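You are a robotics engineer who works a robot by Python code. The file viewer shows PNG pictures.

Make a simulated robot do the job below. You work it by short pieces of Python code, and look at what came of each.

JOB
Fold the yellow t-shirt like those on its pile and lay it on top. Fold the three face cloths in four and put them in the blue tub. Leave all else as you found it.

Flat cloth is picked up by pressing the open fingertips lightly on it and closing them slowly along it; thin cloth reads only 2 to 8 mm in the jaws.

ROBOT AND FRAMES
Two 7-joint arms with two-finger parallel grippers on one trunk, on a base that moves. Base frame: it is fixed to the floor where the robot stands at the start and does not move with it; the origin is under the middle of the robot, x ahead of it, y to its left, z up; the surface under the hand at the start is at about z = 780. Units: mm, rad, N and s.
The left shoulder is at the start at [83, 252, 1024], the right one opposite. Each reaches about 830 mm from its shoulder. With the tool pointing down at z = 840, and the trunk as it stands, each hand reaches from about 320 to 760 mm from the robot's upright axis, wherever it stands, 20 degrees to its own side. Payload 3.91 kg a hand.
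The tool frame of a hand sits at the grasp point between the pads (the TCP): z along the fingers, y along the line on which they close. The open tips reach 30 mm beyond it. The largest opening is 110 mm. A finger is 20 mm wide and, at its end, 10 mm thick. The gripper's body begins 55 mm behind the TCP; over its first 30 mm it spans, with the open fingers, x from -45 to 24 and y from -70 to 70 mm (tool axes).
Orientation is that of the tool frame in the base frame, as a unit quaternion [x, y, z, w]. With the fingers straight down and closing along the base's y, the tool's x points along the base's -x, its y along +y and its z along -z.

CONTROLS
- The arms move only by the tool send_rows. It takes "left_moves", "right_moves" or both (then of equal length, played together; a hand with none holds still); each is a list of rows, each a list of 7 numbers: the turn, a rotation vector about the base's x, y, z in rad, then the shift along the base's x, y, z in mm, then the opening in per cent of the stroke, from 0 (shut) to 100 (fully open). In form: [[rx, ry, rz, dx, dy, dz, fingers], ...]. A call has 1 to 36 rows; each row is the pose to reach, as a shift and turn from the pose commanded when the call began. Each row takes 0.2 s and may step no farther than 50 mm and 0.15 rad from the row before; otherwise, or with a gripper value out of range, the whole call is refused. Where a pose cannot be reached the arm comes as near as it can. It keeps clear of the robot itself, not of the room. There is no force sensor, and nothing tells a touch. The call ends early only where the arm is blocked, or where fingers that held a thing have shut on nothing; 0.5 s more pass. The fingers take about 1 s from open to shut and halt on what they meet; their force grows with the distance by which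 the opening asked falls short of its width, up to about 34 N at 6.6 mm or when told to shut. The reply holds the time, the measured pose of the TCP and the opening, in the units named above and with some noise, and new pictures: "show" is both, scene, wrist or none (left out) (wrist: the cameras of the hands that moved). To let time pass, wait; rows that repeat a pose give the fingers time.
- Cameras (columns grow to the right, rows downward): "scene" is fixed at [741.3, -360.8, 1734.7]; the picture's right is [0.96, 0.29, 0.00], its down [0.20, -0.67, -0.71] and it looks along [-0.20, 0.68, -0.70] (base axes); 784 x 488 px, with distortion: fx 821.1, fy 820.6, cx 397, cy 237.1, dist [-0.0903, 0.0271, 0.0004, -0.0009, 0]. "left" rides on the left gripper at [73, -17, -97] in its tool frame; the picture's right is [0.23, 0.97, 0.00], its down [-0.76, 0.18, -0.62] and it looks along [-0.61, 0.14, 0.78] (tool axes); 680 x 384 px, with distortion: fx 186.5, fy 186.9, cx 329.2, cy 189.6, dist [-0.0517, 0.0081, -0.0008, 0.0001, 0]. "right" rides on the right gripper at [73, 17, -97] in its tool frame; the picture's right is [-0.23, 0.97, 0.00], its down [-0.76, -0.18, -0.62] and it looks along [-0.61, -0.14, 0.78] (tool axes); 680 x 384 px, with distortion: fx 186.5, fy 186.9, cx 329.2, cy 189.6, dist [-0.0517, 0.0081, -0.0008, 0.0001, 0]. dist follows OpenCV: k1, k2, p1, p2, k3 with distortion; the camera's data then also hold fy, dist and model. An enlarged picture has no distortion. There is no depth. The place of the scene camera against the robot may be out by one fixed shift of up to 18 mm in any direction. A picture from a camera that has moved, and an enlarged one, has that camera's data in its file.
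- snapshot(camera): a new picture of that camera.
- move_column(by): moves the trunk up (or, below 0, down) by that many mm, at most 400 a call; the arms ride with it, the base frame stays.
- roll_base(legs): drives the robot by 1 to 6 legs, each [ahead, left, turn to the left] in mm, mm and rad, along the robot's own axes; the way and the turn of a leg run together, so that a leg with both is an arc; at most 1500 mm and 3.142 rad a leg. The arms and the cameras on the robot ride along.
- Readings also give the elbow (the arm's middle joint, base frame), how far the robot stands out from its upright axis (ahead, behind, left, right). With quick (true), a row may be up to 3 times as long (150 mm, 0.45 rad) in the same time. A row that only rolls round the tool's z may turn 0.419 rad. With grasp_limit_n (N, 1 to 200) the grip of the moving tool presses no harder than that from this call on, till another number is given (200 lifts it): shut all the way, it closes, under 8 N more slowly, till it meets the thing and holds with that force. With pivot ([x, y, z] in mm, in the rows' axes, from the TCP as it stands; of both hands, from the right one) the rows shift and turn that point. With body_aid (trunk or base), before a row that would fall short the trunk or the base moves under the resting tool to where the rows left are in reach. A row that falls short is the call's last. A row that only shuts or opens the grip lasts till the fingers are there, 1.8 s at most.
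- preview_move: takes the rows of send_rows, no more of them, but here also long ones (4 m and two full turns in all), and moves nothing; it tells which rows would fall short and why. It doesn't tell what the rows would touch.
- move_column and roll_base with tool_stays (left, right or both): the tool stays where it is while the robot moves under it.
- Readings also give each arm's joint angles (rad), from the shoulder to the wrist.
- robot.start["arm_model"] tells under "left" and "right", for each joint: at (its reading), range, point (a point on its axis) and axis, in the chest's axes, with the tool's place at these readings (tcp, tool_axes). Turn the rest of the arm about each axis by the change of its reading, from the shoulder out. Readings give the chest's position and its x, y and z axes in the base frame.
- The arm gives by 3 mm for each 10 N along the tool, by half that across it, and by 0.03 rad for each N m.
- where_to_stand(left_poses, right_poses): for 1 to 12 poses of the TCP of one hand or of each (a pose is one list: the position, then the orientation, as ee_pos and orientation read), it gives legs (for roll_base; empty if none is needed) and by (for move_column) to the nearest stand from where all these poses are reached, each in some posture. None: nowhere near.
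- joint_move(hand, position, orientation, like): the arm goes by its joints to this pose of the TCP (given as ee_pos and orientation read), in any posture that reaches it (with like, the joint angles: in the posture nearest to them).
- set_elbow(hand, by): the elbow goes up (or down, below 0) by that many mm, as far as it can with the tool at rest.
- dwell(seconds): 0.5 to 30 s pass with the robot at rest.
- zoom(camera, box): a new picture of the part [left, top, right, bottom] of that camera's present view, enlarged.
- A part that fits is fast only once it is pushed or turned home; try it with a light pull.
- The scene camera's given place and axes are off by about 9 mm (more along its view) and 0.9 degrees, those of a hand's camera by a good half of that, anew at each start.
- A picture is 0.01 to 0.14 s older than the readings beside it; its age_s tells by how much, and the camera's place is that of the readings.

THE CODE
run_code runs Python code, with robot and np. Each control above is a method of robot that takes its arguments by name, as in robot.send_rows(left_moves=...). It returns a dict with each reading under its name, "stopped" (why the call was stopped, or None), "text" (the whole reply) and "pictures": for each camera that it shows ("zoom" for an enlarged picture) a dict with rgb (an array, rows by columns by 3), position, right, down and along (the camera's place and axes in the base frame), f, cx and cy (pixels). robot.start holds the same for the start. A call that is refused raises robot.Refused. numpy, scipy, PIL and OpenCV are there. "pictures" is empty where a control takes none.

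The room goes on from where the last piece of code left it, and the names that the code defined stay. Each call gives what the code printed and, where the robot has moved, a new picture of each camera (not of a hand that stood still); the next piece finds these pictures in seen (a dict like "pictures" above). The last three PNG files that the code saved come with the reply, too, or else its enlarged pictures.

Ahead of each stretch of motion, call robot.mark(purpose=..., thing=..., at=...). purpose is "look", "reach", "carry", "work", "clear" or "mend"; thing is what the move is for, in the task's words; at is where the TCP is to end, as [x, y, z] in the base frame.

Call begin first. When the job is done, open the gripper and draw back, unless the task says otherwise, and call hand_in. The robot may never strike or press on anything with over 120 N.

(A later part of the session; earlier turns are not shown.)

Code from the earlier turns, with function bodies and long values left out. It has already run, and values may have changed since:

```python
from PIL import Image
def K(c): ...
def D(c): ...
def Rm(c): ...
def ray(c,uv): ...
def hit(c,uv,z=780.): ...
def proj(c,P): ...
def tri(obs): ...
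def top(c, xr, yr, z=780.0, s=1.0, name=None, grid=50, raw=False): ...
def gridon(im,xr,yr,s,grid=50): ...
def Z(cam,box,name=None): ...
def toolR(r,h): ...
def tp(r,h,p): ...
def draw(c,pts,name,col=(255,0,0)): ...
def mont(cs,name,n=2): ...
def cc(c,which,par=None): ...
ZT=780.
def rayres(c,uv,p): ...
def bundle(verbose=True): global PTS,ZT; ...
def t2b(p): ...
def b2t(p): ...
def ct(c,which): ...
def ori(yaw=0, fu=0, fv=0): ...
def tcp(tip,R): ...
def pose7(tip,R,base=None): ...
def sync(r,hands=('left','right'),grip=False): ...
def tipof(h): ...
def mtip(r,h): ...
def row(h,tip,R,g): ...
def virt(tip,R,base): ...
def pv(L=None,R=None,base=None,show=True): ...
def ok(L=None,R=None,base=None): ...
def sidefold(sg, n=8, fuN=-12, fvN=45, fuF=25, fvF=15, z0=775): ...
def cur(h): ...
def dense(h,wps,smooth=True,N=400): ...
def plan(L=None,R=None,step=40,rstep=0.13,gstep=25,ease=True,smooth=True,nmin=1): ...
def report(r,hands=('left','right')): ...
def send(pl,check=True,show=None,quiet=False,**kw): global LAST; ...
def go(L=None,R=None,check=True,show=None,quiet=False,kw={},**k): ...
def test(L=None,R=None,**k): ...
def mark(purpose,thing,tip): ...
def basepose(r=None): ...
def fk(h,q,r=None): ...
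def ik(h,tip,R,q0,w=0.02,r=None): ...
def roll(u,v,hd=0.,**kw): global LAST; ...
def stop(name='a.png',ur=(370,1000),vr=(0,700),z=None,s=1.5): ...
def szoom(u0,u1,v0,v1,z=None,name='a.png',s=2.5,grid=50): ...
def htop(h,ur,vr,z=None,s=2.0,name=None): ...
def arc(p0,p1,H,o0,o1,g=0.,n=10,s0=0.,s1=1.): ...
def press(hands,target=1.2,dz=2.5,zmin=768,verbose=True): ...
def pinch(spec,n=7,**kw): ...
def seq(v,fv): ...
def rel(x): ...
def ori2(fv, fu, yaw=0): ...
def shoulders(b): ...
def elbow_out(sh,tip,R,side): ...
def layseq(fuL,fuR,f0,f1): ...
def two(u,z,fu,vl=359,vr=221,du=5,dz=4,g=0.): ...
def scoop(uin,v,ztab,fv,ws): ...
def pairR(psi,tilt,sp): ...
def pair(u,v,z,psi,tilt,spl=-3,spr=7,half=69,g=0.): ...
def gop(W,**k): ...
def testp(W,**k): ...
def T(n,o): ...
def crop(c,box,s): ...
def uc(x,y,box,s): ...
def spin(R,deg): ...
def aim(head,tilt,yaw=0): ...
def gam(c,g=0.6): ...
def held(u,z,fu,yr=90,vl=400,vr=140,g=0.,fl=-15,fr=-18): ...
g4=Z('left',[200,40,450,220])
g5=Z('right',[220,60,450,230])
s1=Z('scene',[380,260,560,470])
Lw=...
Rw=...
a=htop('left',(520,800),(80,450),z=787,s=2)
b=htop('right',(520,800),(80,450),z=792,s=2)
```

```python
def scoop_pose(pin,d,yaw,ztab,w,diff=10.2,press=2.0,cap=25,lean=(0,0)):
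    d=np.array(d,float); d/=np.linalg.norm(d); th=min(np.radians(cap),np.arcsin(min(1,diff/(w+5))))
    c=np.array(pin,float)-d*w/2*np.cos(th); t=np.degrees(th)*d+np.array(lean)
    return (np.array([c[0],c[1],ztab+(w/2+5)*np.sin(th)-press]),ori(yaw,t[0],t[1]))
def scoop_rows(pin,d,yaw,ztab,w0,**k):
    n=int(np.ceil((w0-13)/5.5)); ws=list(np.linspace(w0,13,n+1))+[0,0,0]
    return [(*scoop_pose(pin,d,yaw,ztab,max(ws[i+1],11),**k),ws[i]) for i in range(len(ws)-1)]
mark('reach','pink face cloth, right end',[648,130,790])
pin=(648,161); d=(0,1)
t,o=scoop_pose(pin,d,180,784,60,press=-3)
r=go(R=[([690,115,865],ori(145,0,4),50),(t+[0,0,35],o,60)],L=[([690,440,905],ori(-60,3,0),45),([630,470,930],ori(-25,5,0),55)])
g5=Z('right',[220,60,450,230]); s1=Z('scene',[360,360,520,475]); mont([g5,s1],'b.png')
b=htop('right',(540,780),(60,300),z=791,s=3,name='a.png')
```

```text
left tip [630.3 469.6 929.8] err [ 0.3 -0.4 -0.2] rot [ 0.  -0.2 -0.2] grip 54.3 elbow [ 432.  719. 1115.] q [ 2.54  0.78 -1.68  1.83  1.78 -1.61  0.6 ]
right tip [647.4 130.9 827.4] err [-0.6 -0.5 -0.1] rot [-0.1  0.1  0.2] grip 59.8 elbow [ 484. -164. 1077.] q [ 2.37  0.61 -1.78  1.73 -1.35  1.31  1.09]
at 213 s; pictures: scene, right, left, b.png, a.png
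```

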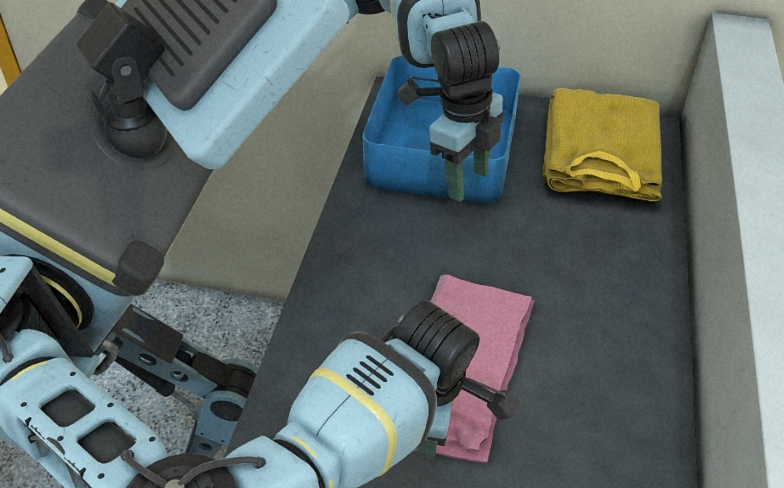

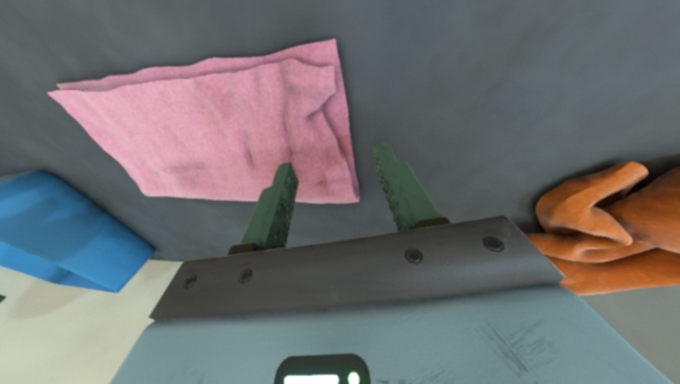

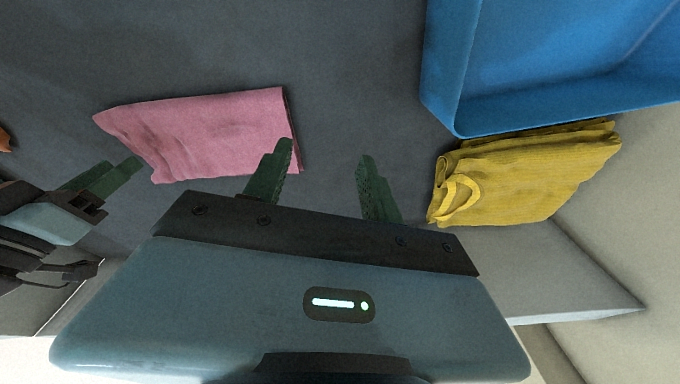

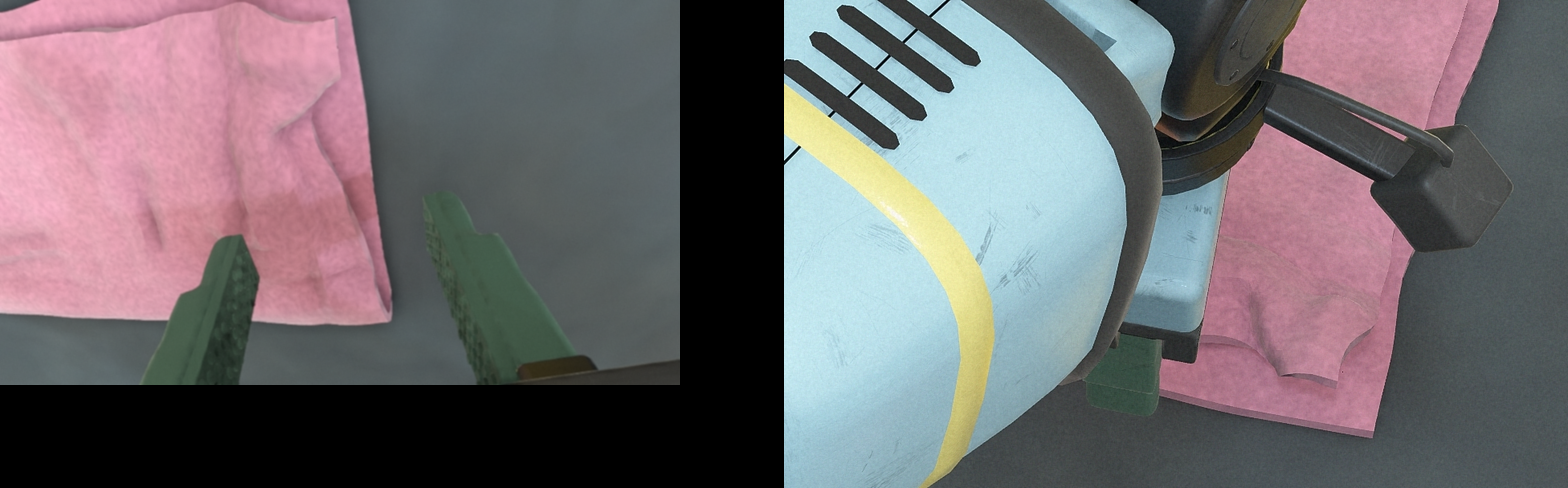

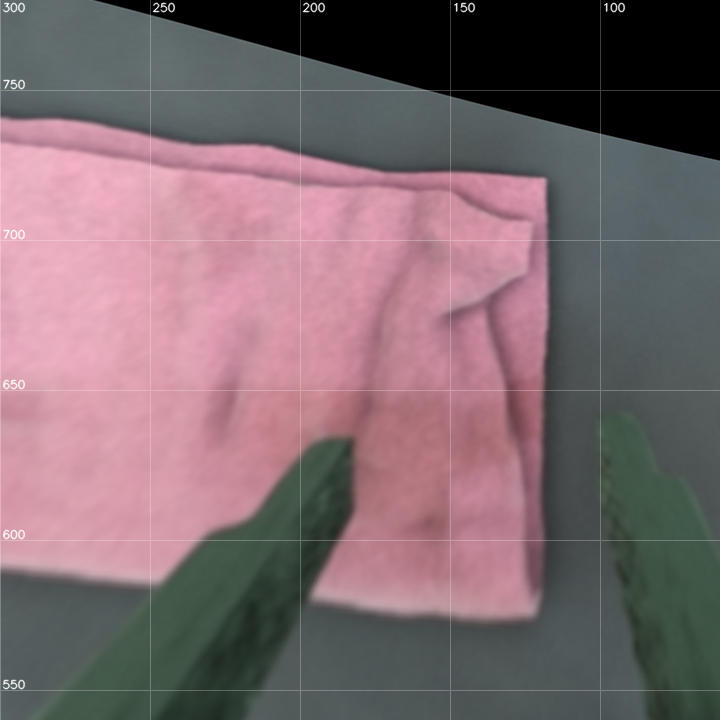

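```python
import time
stop('a.png',ur=(370,1000),vr=(0,950),s=1.2)
a=robot.snapshot(camera='right')['pictures']['right']; b=robot.snapshot(camera='left')['pictures']['left']; s=robot.snapshot(camera='scene')['pictures']['scene']
mont([a,b],'b.png',1); Image.fromarray(s['rgb']).save('c.png')
print(cur('right'),cur('left'),t,o,pin,d)
```

```text
(array([648.        , 131.37167515, 827.49230769]), array([[ 1.00000000e+00, -1.10791695e-16,  1.78658523e-18],
       [-1.09699434e-16, -9.87610828e-01,  1.56923077e-01],
       [-1.56213227e-17, -1.56923077e-01, -9.87610828e-01]]), 60.0) (array([630., 470., 930.]), array([[-9.02859012e-01,  4.21010072e-01,  8.71557427e-02],
       [ 4.22618262e-01,  9.06307787e-01,  1.04083409e-17],
       [-7.89899283e-02,  3.68336085e-02, -9.96194698e-01]]), 55.0) [648.         131.37167515 792.49230769] [[ 1.00000000e+00 -1.22464680e-16  0.00000000e+00]
 [-1.20947444e-16 -9.87610828e-01  1.56923077e-01]
 [-1.92175344e-17 -1.56923077e-01 -9.87610828e-01]] (648, 161) (0, 1)
at 213 s; pictures: a.png, b.png, c.png
```

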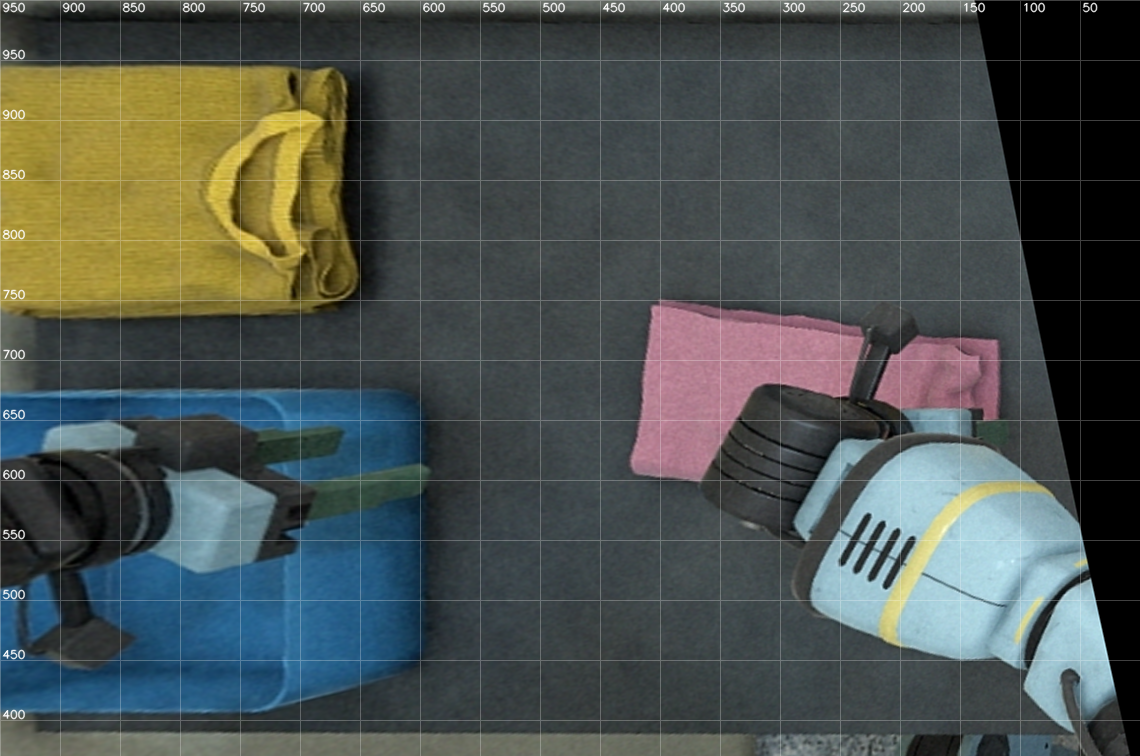

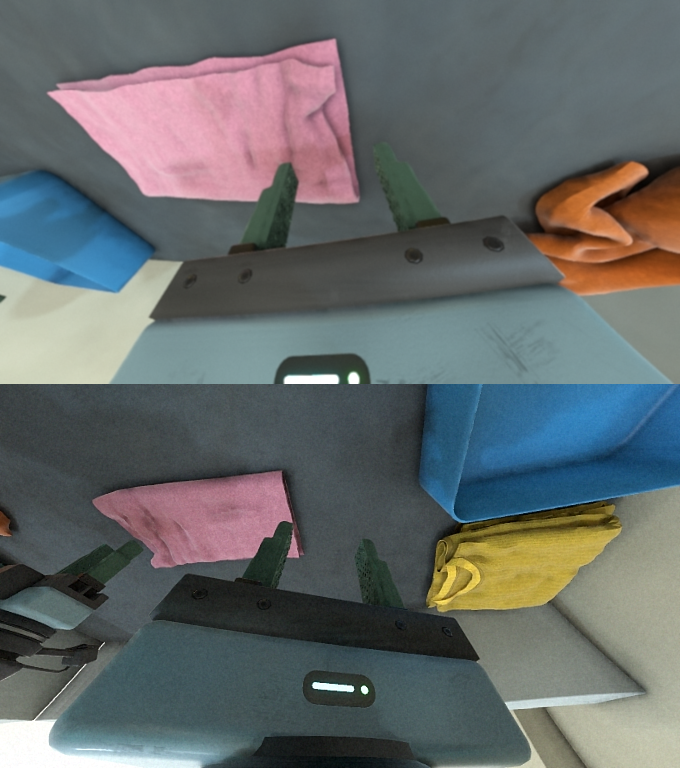

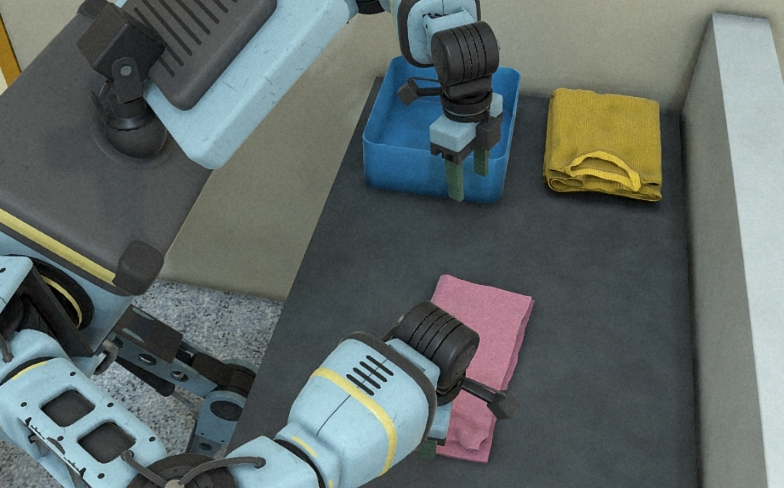

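```python
mark('reach','pink face cloth',t)
go(R=[(t,o,60.)],step=25)
print(press(['right'],target=0.8,dz=2.0,zmin=787))
c=robot.snapshot(camera='right')['pictures']['right']; Image.fromarray(crop(c,(170,20,510,260),3)).save('a.png')
```

```text
right tip [647.8 130.8 792.8] err [-0.2 -0.5  0.3] rot [-0.1  0.2  0.1] grip 59.8 elbow [ 487. -162. 1059.] q [ 2.31  0.61 -1.81  1.73 -1.4   1.26  1.09]
{'right': (np.float64(792.5), np.float64(0.3))}
{'right': (np.float64(790.5), np.float64(-0.3))}
{'right': (np.float64(788.5), np.float64(0.9))}
{'right': np.float64(789.3566393713068)}
at 215 s; pictures: scene, right, a.png
```

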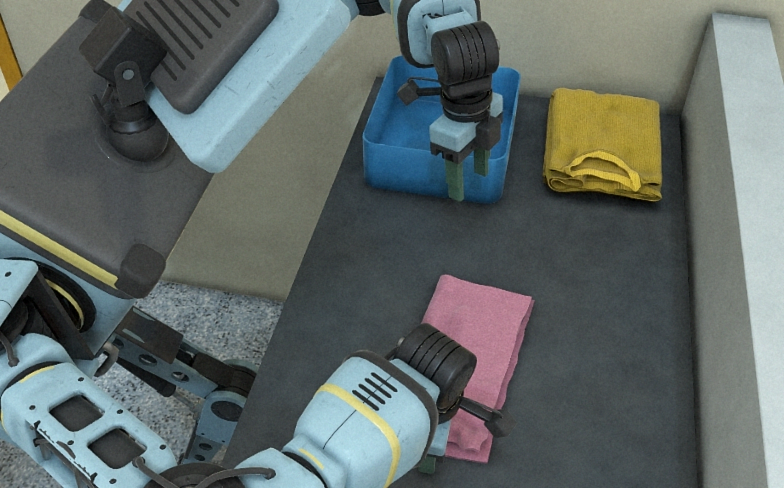

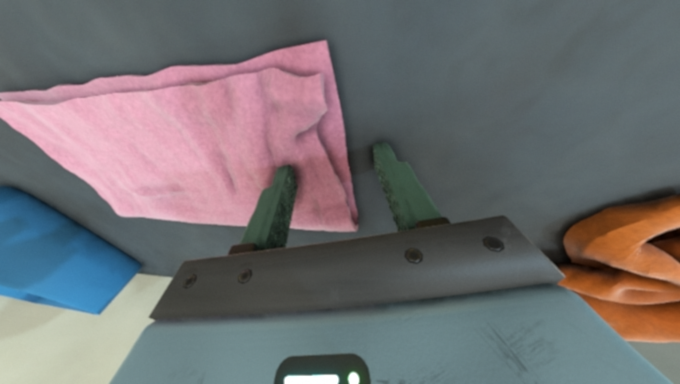

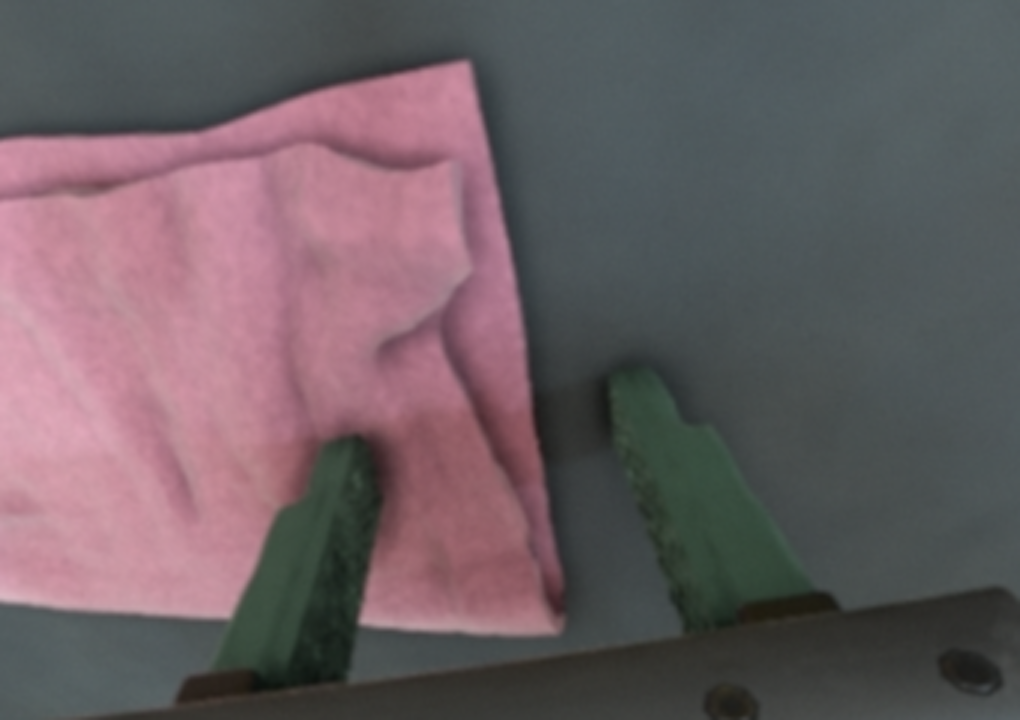

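```python
rows=scoop_rows(pin,d,180,783.5,60)
for r_ in rows: print(r_[0].round(1),round(r_[2],1))
send({'right':rows},check=False)
c=robot.snapshot(camera='right')['pictures']['right']; Image.fromarray(crop(c,(170,20,510,260),3)).save('a.png')
```

```text
[648. 134. 787.] 60.0
[648.  136.7 787.1] 54.8
[648.  139.3 787.1] 49.6
[648.  142.  787.2] 44.3
[648.  144.6 787.3] 39.1
[648.  147.3 787.4] 33.9
[648.  150.1 787.5] 28.7
[648.  152.7 787.5] 23.4
[648.  155.1 786.4] 18.2
[648.  156.  785.9] 13.0
[648.  156.  785.9] 0
[648.  156.  785.9] 0
right tip [647.3 153.5 788.7] err [-0.7 -2.5  2.7] rot [-0.2 -0.1 -0.2] grip 6.8 elbow [ 473. -190. 1029.] q [ 2.22  0.7  -1.73  1.76 -1.33  1.06  0.99]
at 218 s; pictures: scene, right, a.png
```

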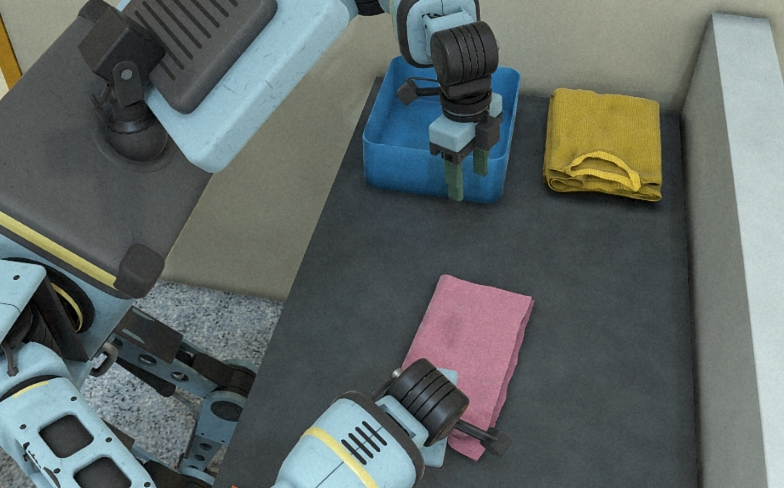

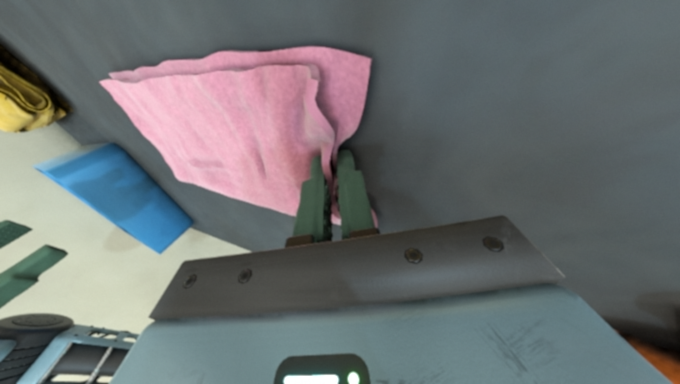

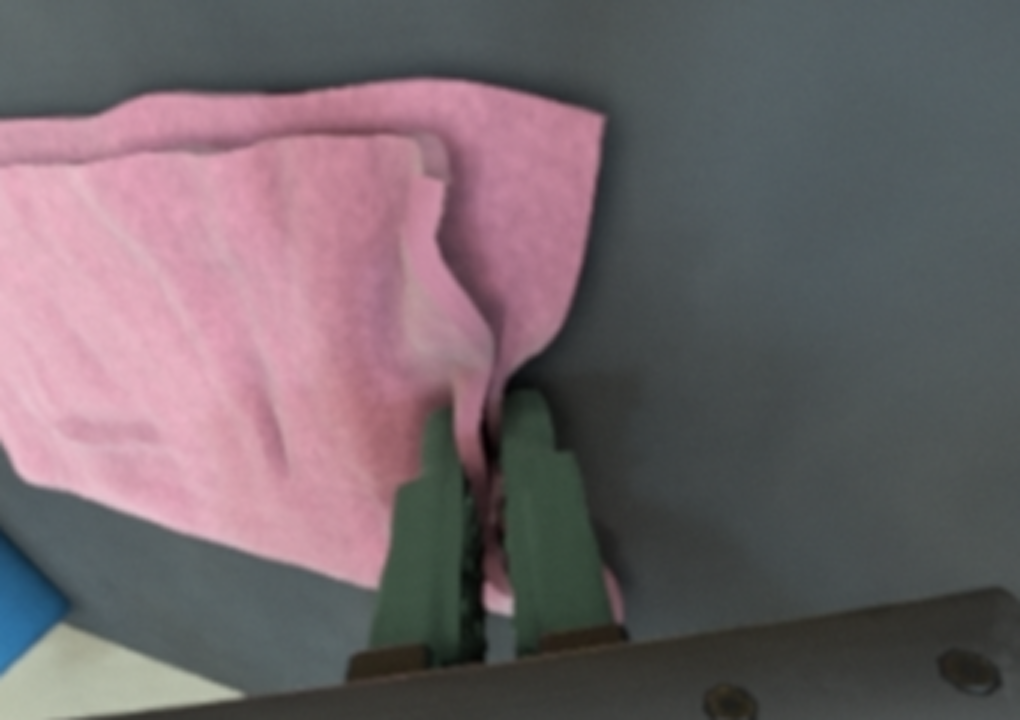

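```python
mark('work','pink face cloth',(640,99,895))
go(R=[((646,146,835),ori(180,0,22),0.),((640,99,895),ori(176,0,15),0.)],step=25)
stop('a.png',ur=(450,850),vr=(50,500),s=2)
```

```text
right tip [639.7  98.8 895.6] err [-0.3 -0.2  0.6] rot [-0.  -0.  -0.2] grip 6.6 elbow [ 453. -204. 1092.] q [ 2.46  0.76 -1.7   1.77 -1.22  1.38  1.08]
at 220 s; pictures: scene, right, a.png
```

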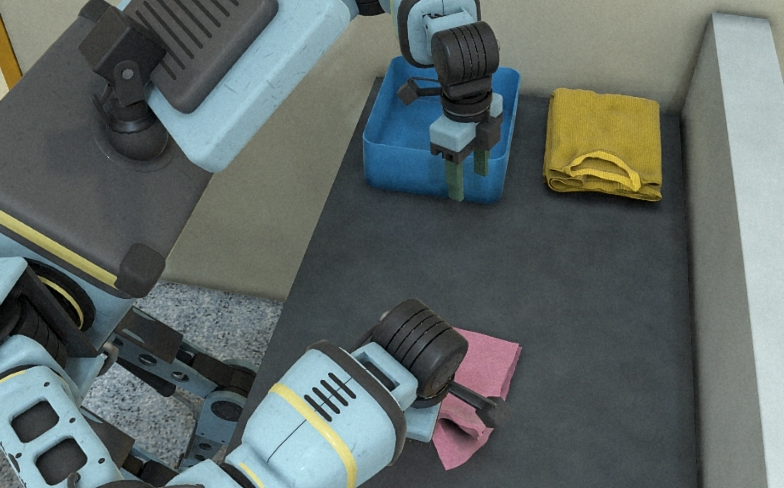

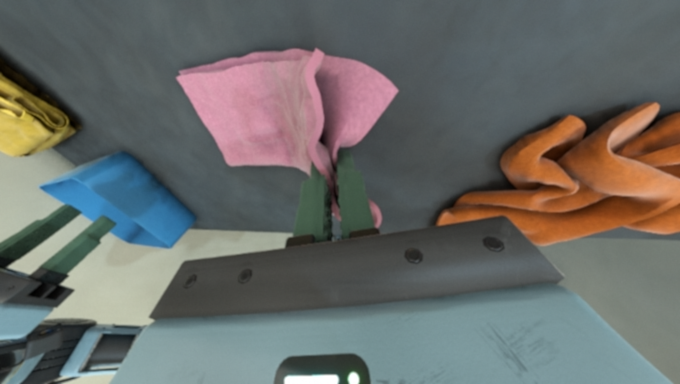

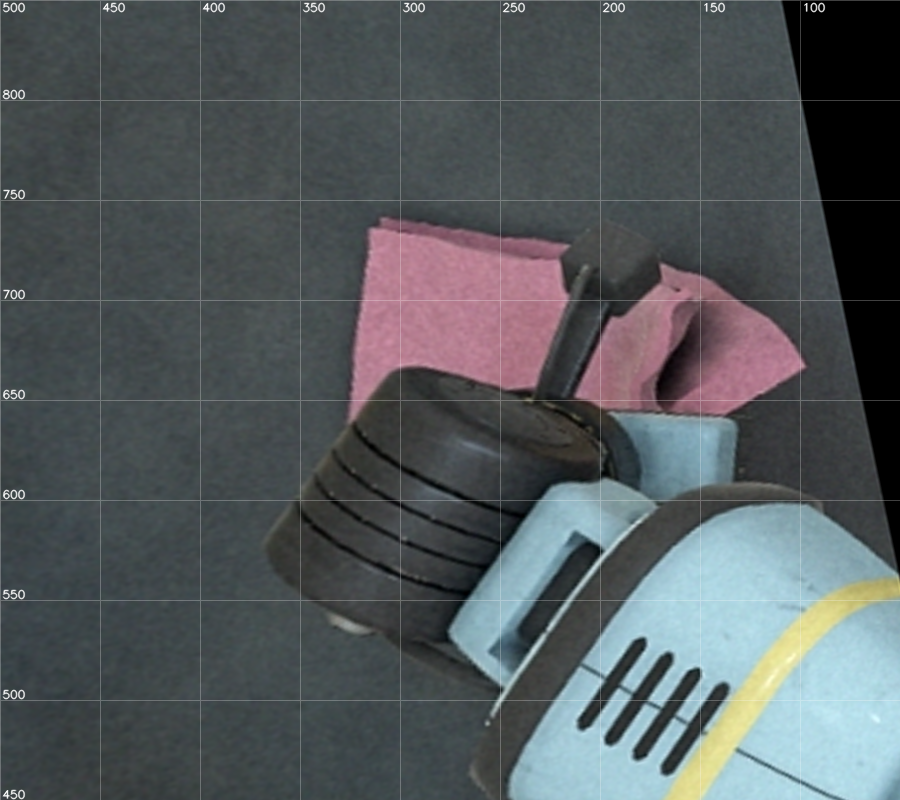

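```python
a=robot.snapshot(camera='left')['pictures']['left']
z1=Z('left',(20,60,260,240),'b.png')
i1=htop('right',(500,800),(0,400),z=ZT+9,s=2); i2=htop('left',(500,800),(0,400),z=ZT+5,s=2)
mont([i1,i2],'a.png',1)
```

```text
at 220 s; pictures: b.png, a.png
```

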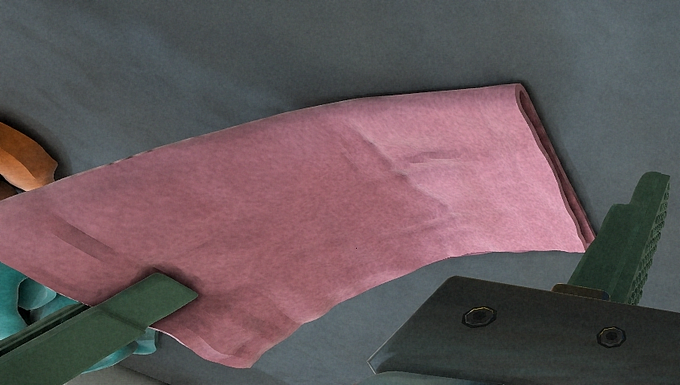

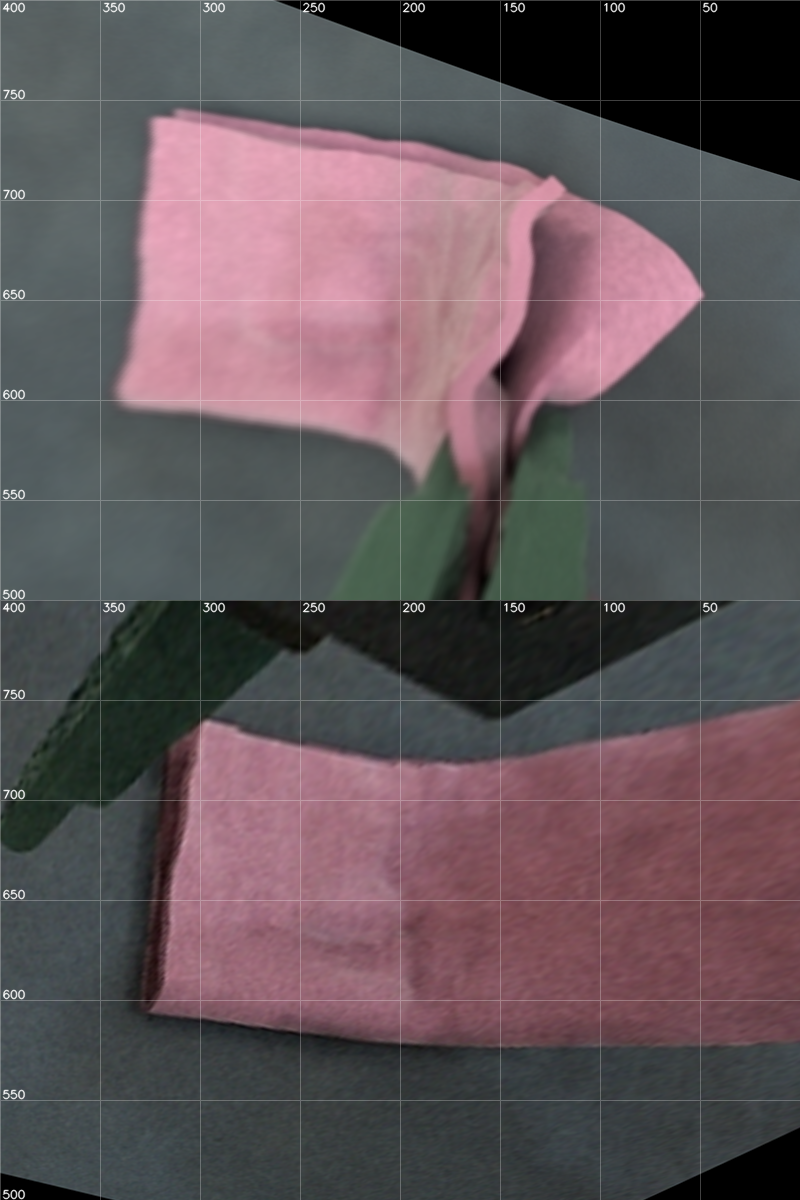

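```python
for fv in(-30,-25,-20,-15,-10):
    for fu in (0,10):
        print(fv,fu,ok(R=[((650,200,900),ori(174,fu,-5)),((663,298,806),ori(174,fu,fv))]))
print(ok(R=[((650,200,900),ori(174,0,-5)),((663,298,806),ori(174,0,-15)),((668,345,806),ori(174,0,0))]))
```

```text
-30 0 r:row 2 (row 2: the arm would meet the robot's body; short by 25.0 mm and 0.07 rad; no clear posture reaches the
-30 10 r:row 2 (row 2: the arm would meet the robot's body; short by 34.0 mm and 0.105 rad; no clear posture reaches th
-25 0 r:row 2 (row 2: the arm would meet the robot's body; short by 12.0 mm and 0.035 rad; no clear posture reaches th
-25 10 r:row 2 (row 2: the arm would meet the robot's body; short by 21.0 mm and 0.052 rad; the last pose is in reach w
-20 0 ok
-20 10 r:row 2 (row 2: the arm would meet the robot's body; short by 3.0 mm and 0.0 rad; the last pose is in reach with
-15 0 ok
-15 10 ok
-10 0 ok
-10 10 ok
ok
at 220 s; pictures: scene
```

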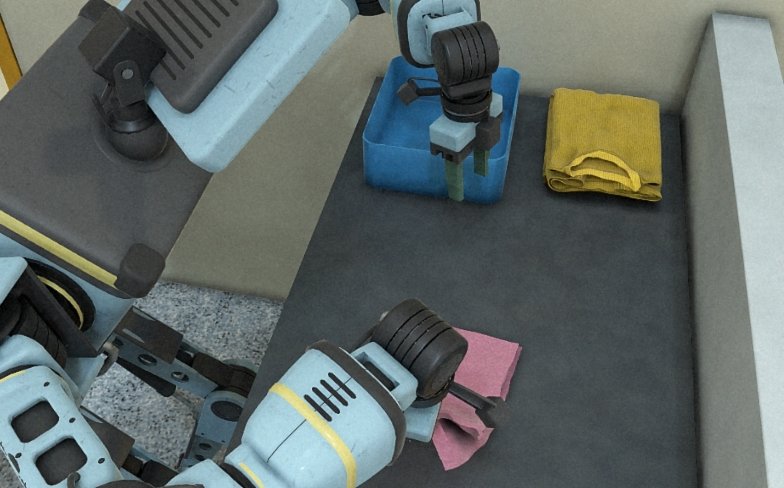

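```python
mark('work','pink face cloth',(663,298,808))
Lp=(np.array([640,560,950.]),ori(-10,3,0),60.)
go(L=[((635,530,945),ori(-16,4,0),58.),Lp,Lp,Lp],
   R=[((644,150,902),ori(175,0,2),0.),((652,210,893),ori(174,0,-12),0.),((659,262,862),ori(173,0,-20),0.),((662,290,828),ori(173,0,-20),0.)],step=28)
i1=htop('right',(500,800),(50,450),z=ZT+15,s=2); i2=htop('left',(500,800),(50,450),z=ZT+9,s=2)
mont([i1,i2],'a.png',1)
z1=Z('left',(60,90,240,220),'b.png')
```

```text
left tip [639.8 559.5 950. ] err [-0.2 -0.5  0. ] rot [-0.   0.1 -0.1] grip 60.5 elbow [ 396.  753. 1109.] q [ 2.6   0.92 -1.7   1.72  1.82 -1.71  0.61]
right tip [661.9 290.  827.7] err [-0.1  0.  -0.3] rot [-0.  -0.1 -0.3] grip 6.5 elbow [ 514.   97. 1071.] q [ 2.36 -0.2  -1.84  1.   -1.39  1.74  1.29]
at 223 s; pictures: scene, right, left, a.png, b.png
```

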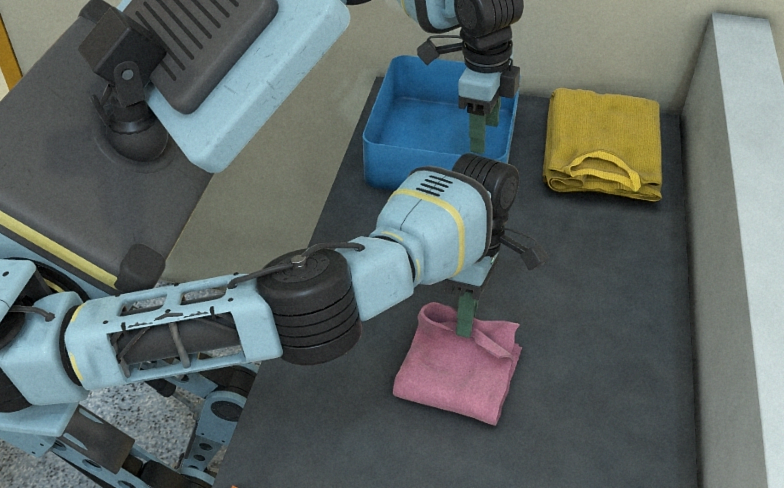

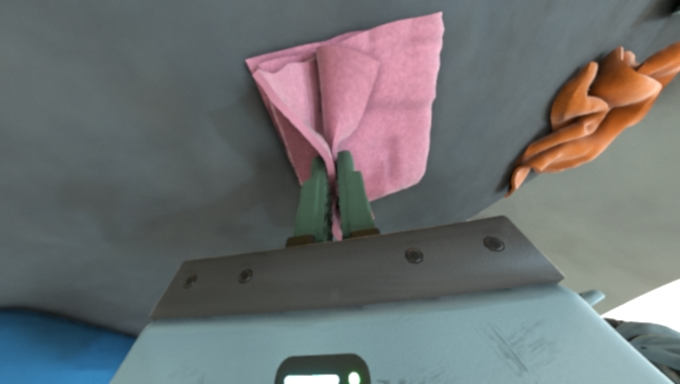

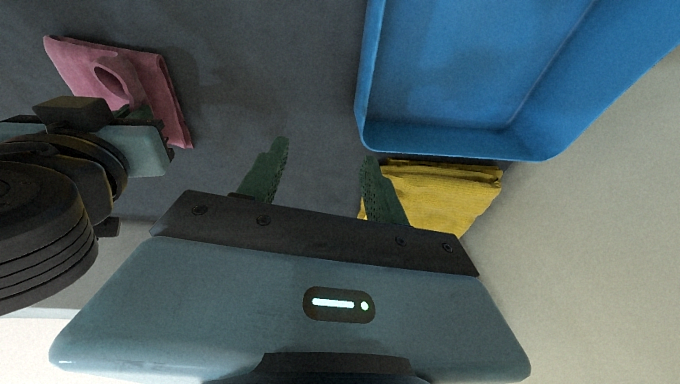

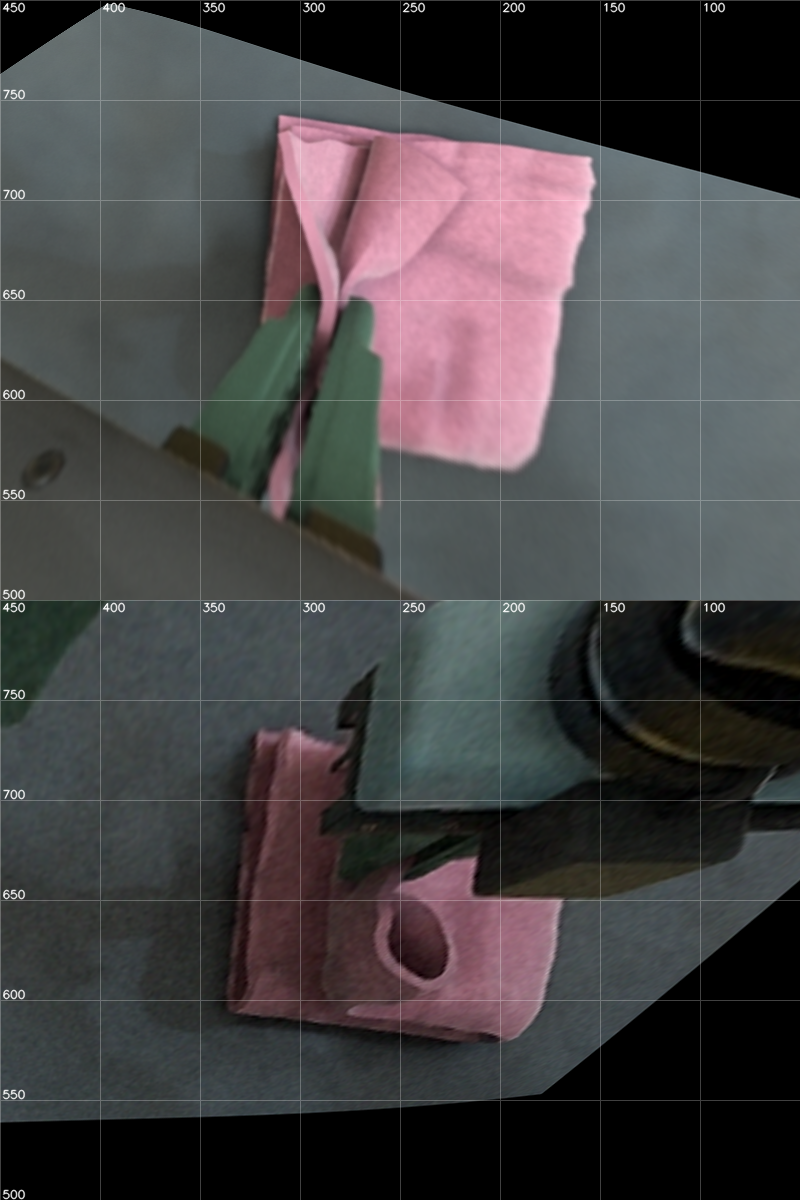

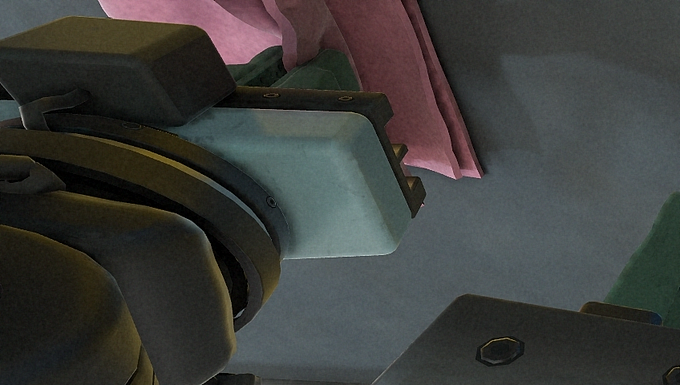

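```python
z1=Z('scene',(380,280,560,440),'a.png'); z2=Z('right',(220,0,460,200),'b.png')
```

```text
at 223 s; pictures: a.png, b.png
```

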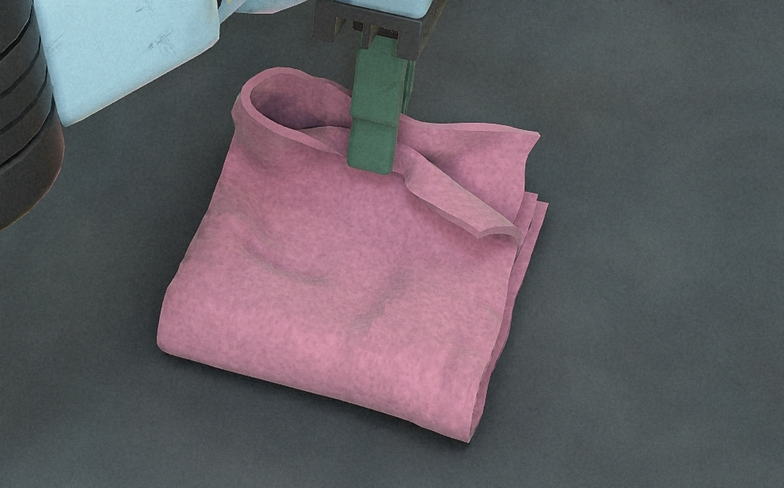

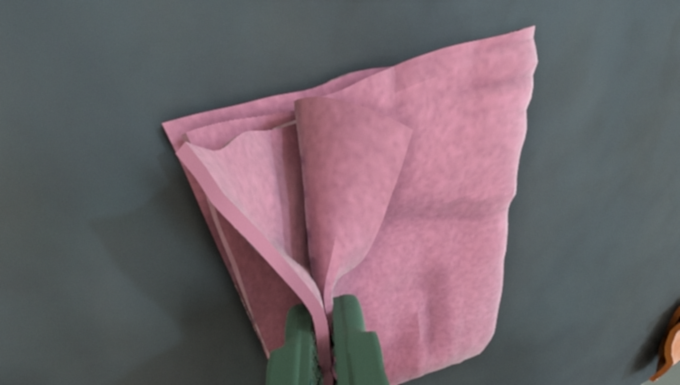

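```python
go(R=[((664,301,812),ori(173,0,-19),0.)],step=20)
mark('clear','pink face cloth',(669,350,830))
w=[((664,301,812),ori(173,0,-19),18.),((665,312,809),ori(173,0,-15),20.),((667,328,807),ori(173,0,-9),20.),((669,345,808),ori(173,0,-3),20.),((670,355,822),ori(173,0,2),20.)]
send({'right':[(np.array(a,float),b,c) for a,b,c in w]})
z1=Z('scene',(380,280,560,440),'a.png')
```

```text
right tip [663.9 300.6 811.9] err [-0.1 -0.4 -0.1] rot [0.  0.1 0.1] grip 6.6 elbow [ 515.  104. 1050.] q [ 2.29 -0.22 -1.77  0.95 -1.48  1.76  1.27]
right tip [670.3 354.5 822.6] err [ 0.3 -0.5  0.6] rot [-0.3  0.2 -0. ] grip 17.7 elbow [ 522.   77. 1044.] q [ 2.25 -0.13 -1.62  1.03 -1.46  1.53  1.29]
at 226 s; pictures: scene, right, a.png
```

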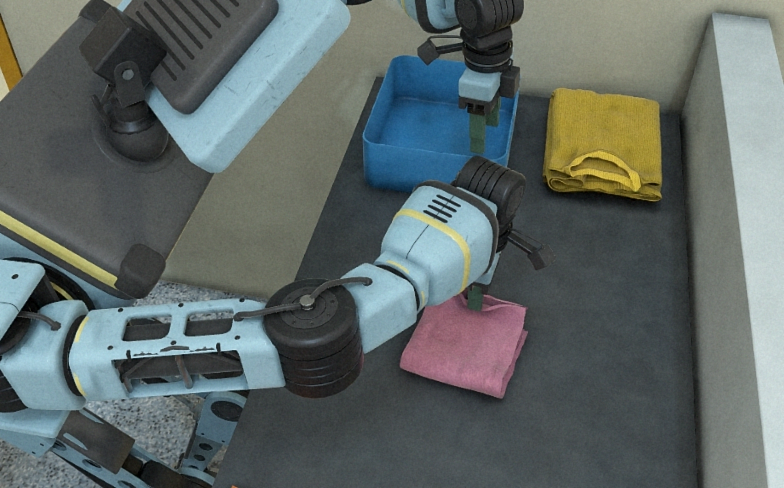

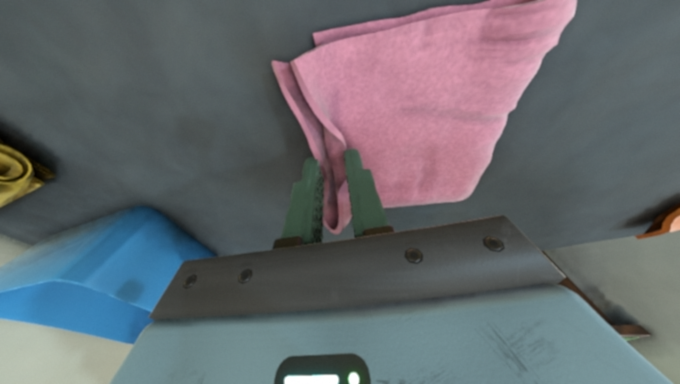

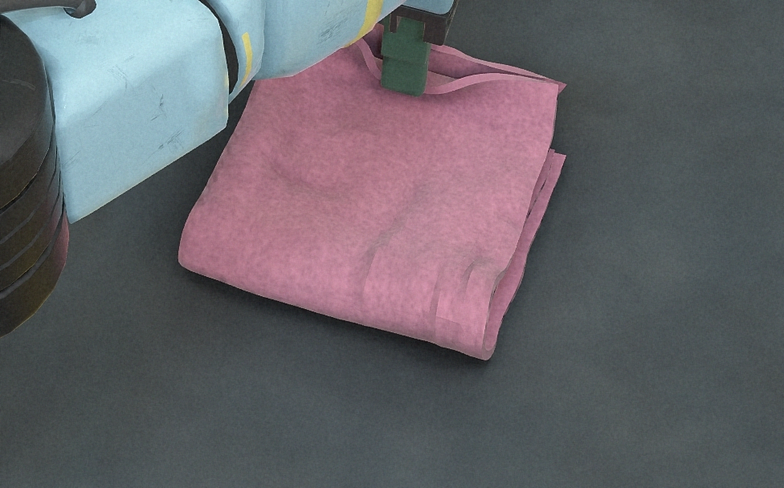

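```python
i1=htop('right',(500,800),(100,500),z=ZT+9,s=2); i2=htop('left',(500,800),(100,500),z=ZT+5,s=2); i3=stop(None,ur=(500,800),vr=(100,500),z=ZT+5,s=2)
mont([i1,i2,i3],'a.png',2)
z1=Z('left',(60,20,240,160),'b.png')
```

```text
at 226 s; pictures: a.png, b.png
```

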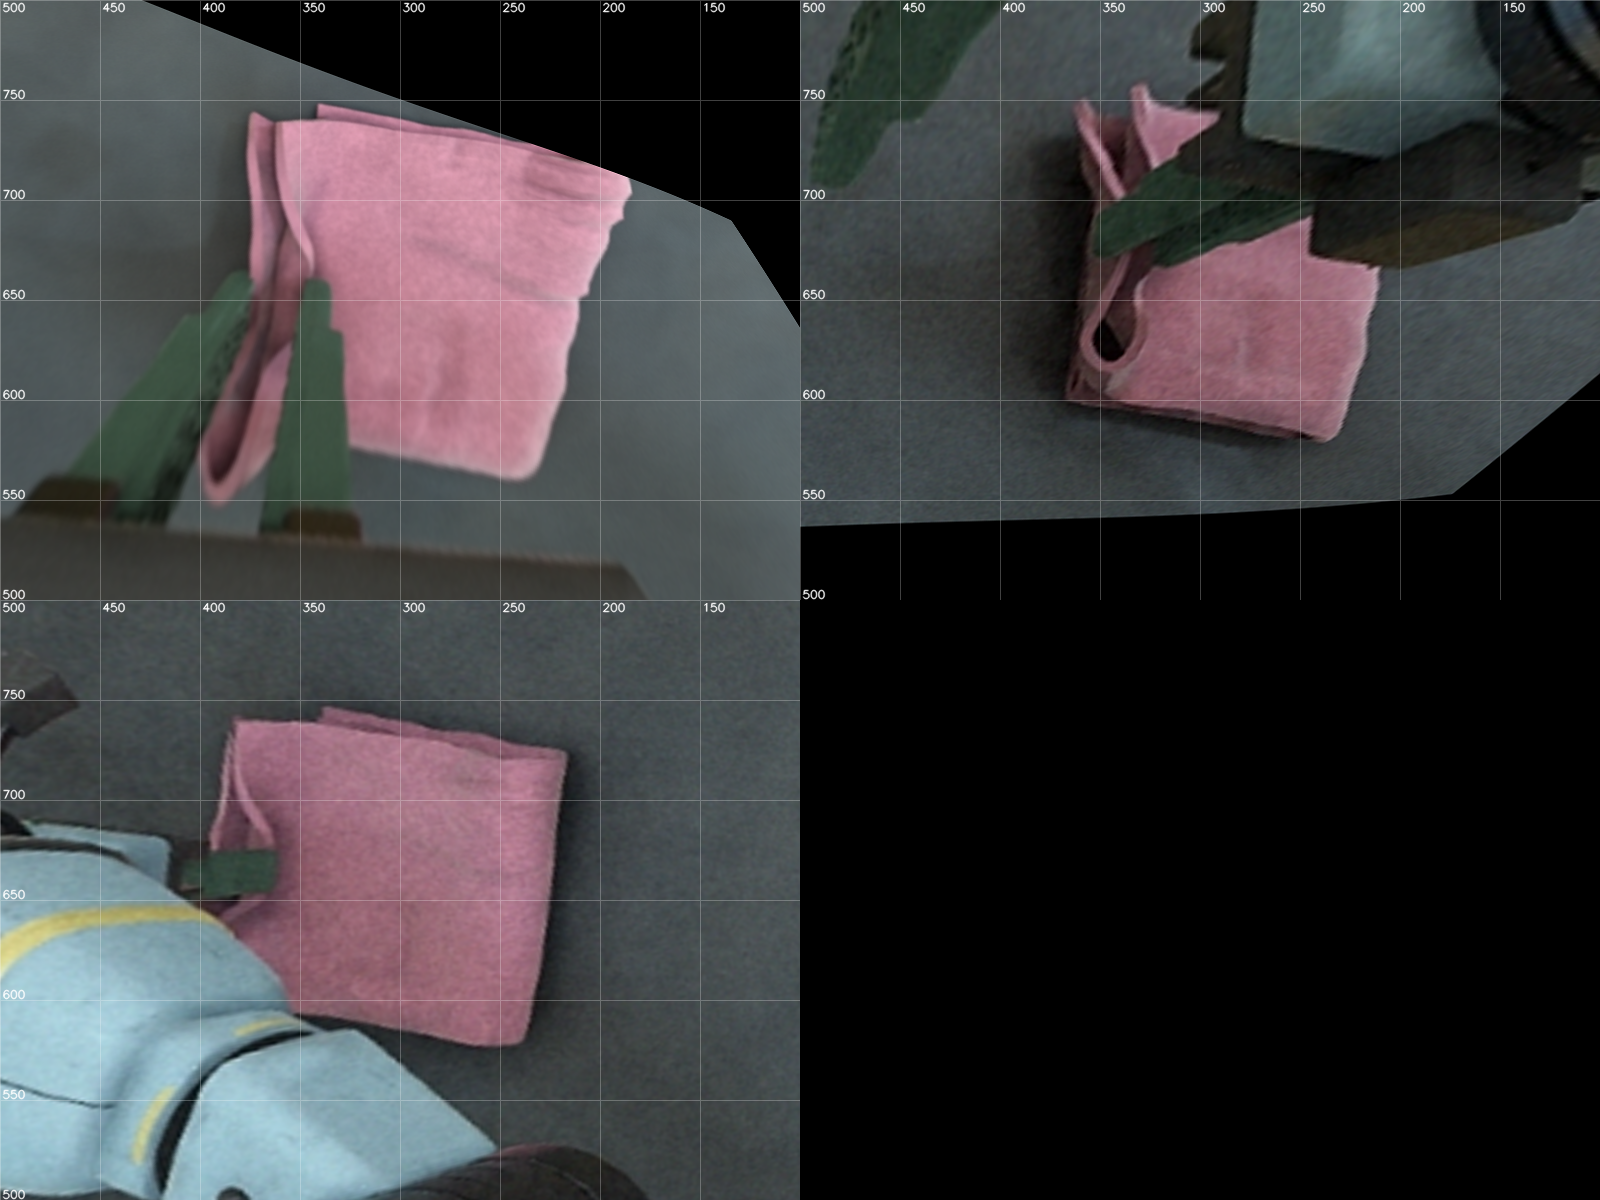

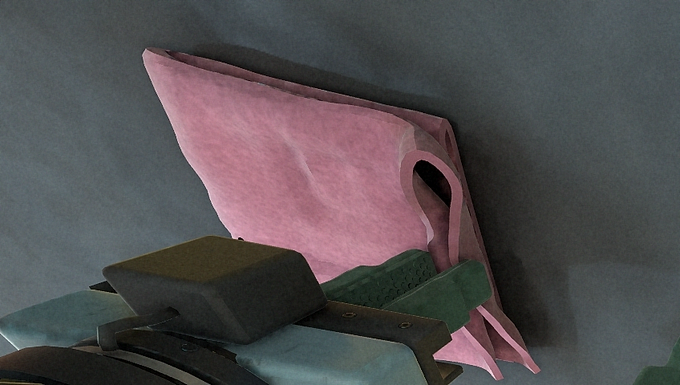

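```python
mark('work','pink face cloth',(667,331,814))
go(R=[((668,342,818),ori(173,0,-4),20.),((667,331,814),ori(173,0,-9),20.)],step=12)
i1=htop('right',(500,800),(100,500),z=ZT+9,s=2); i2=htop('left',(500,800),(100,500),z=ZT+5,s=2); i3=stop(None,ur=(500,800),vr=(100,500),z=ZT+5,s=2)
mont([i1,i2,i3],'a.png',2)
z1=Z('left',(60,20,240,160),'b.png')
```

```text
right tip [666.8 330.6 814.8] err [-0.2 -0.4  0.8] rot [-0.1 -0.1 -0. ] grip 20.7 elbow [ 517.   96. 1048.] q [ 2.27 -0.19 -1.7   0.97 -1.47  1.65  1.28]
at 227 s; pictures: scene, right, a.png, b.png
```

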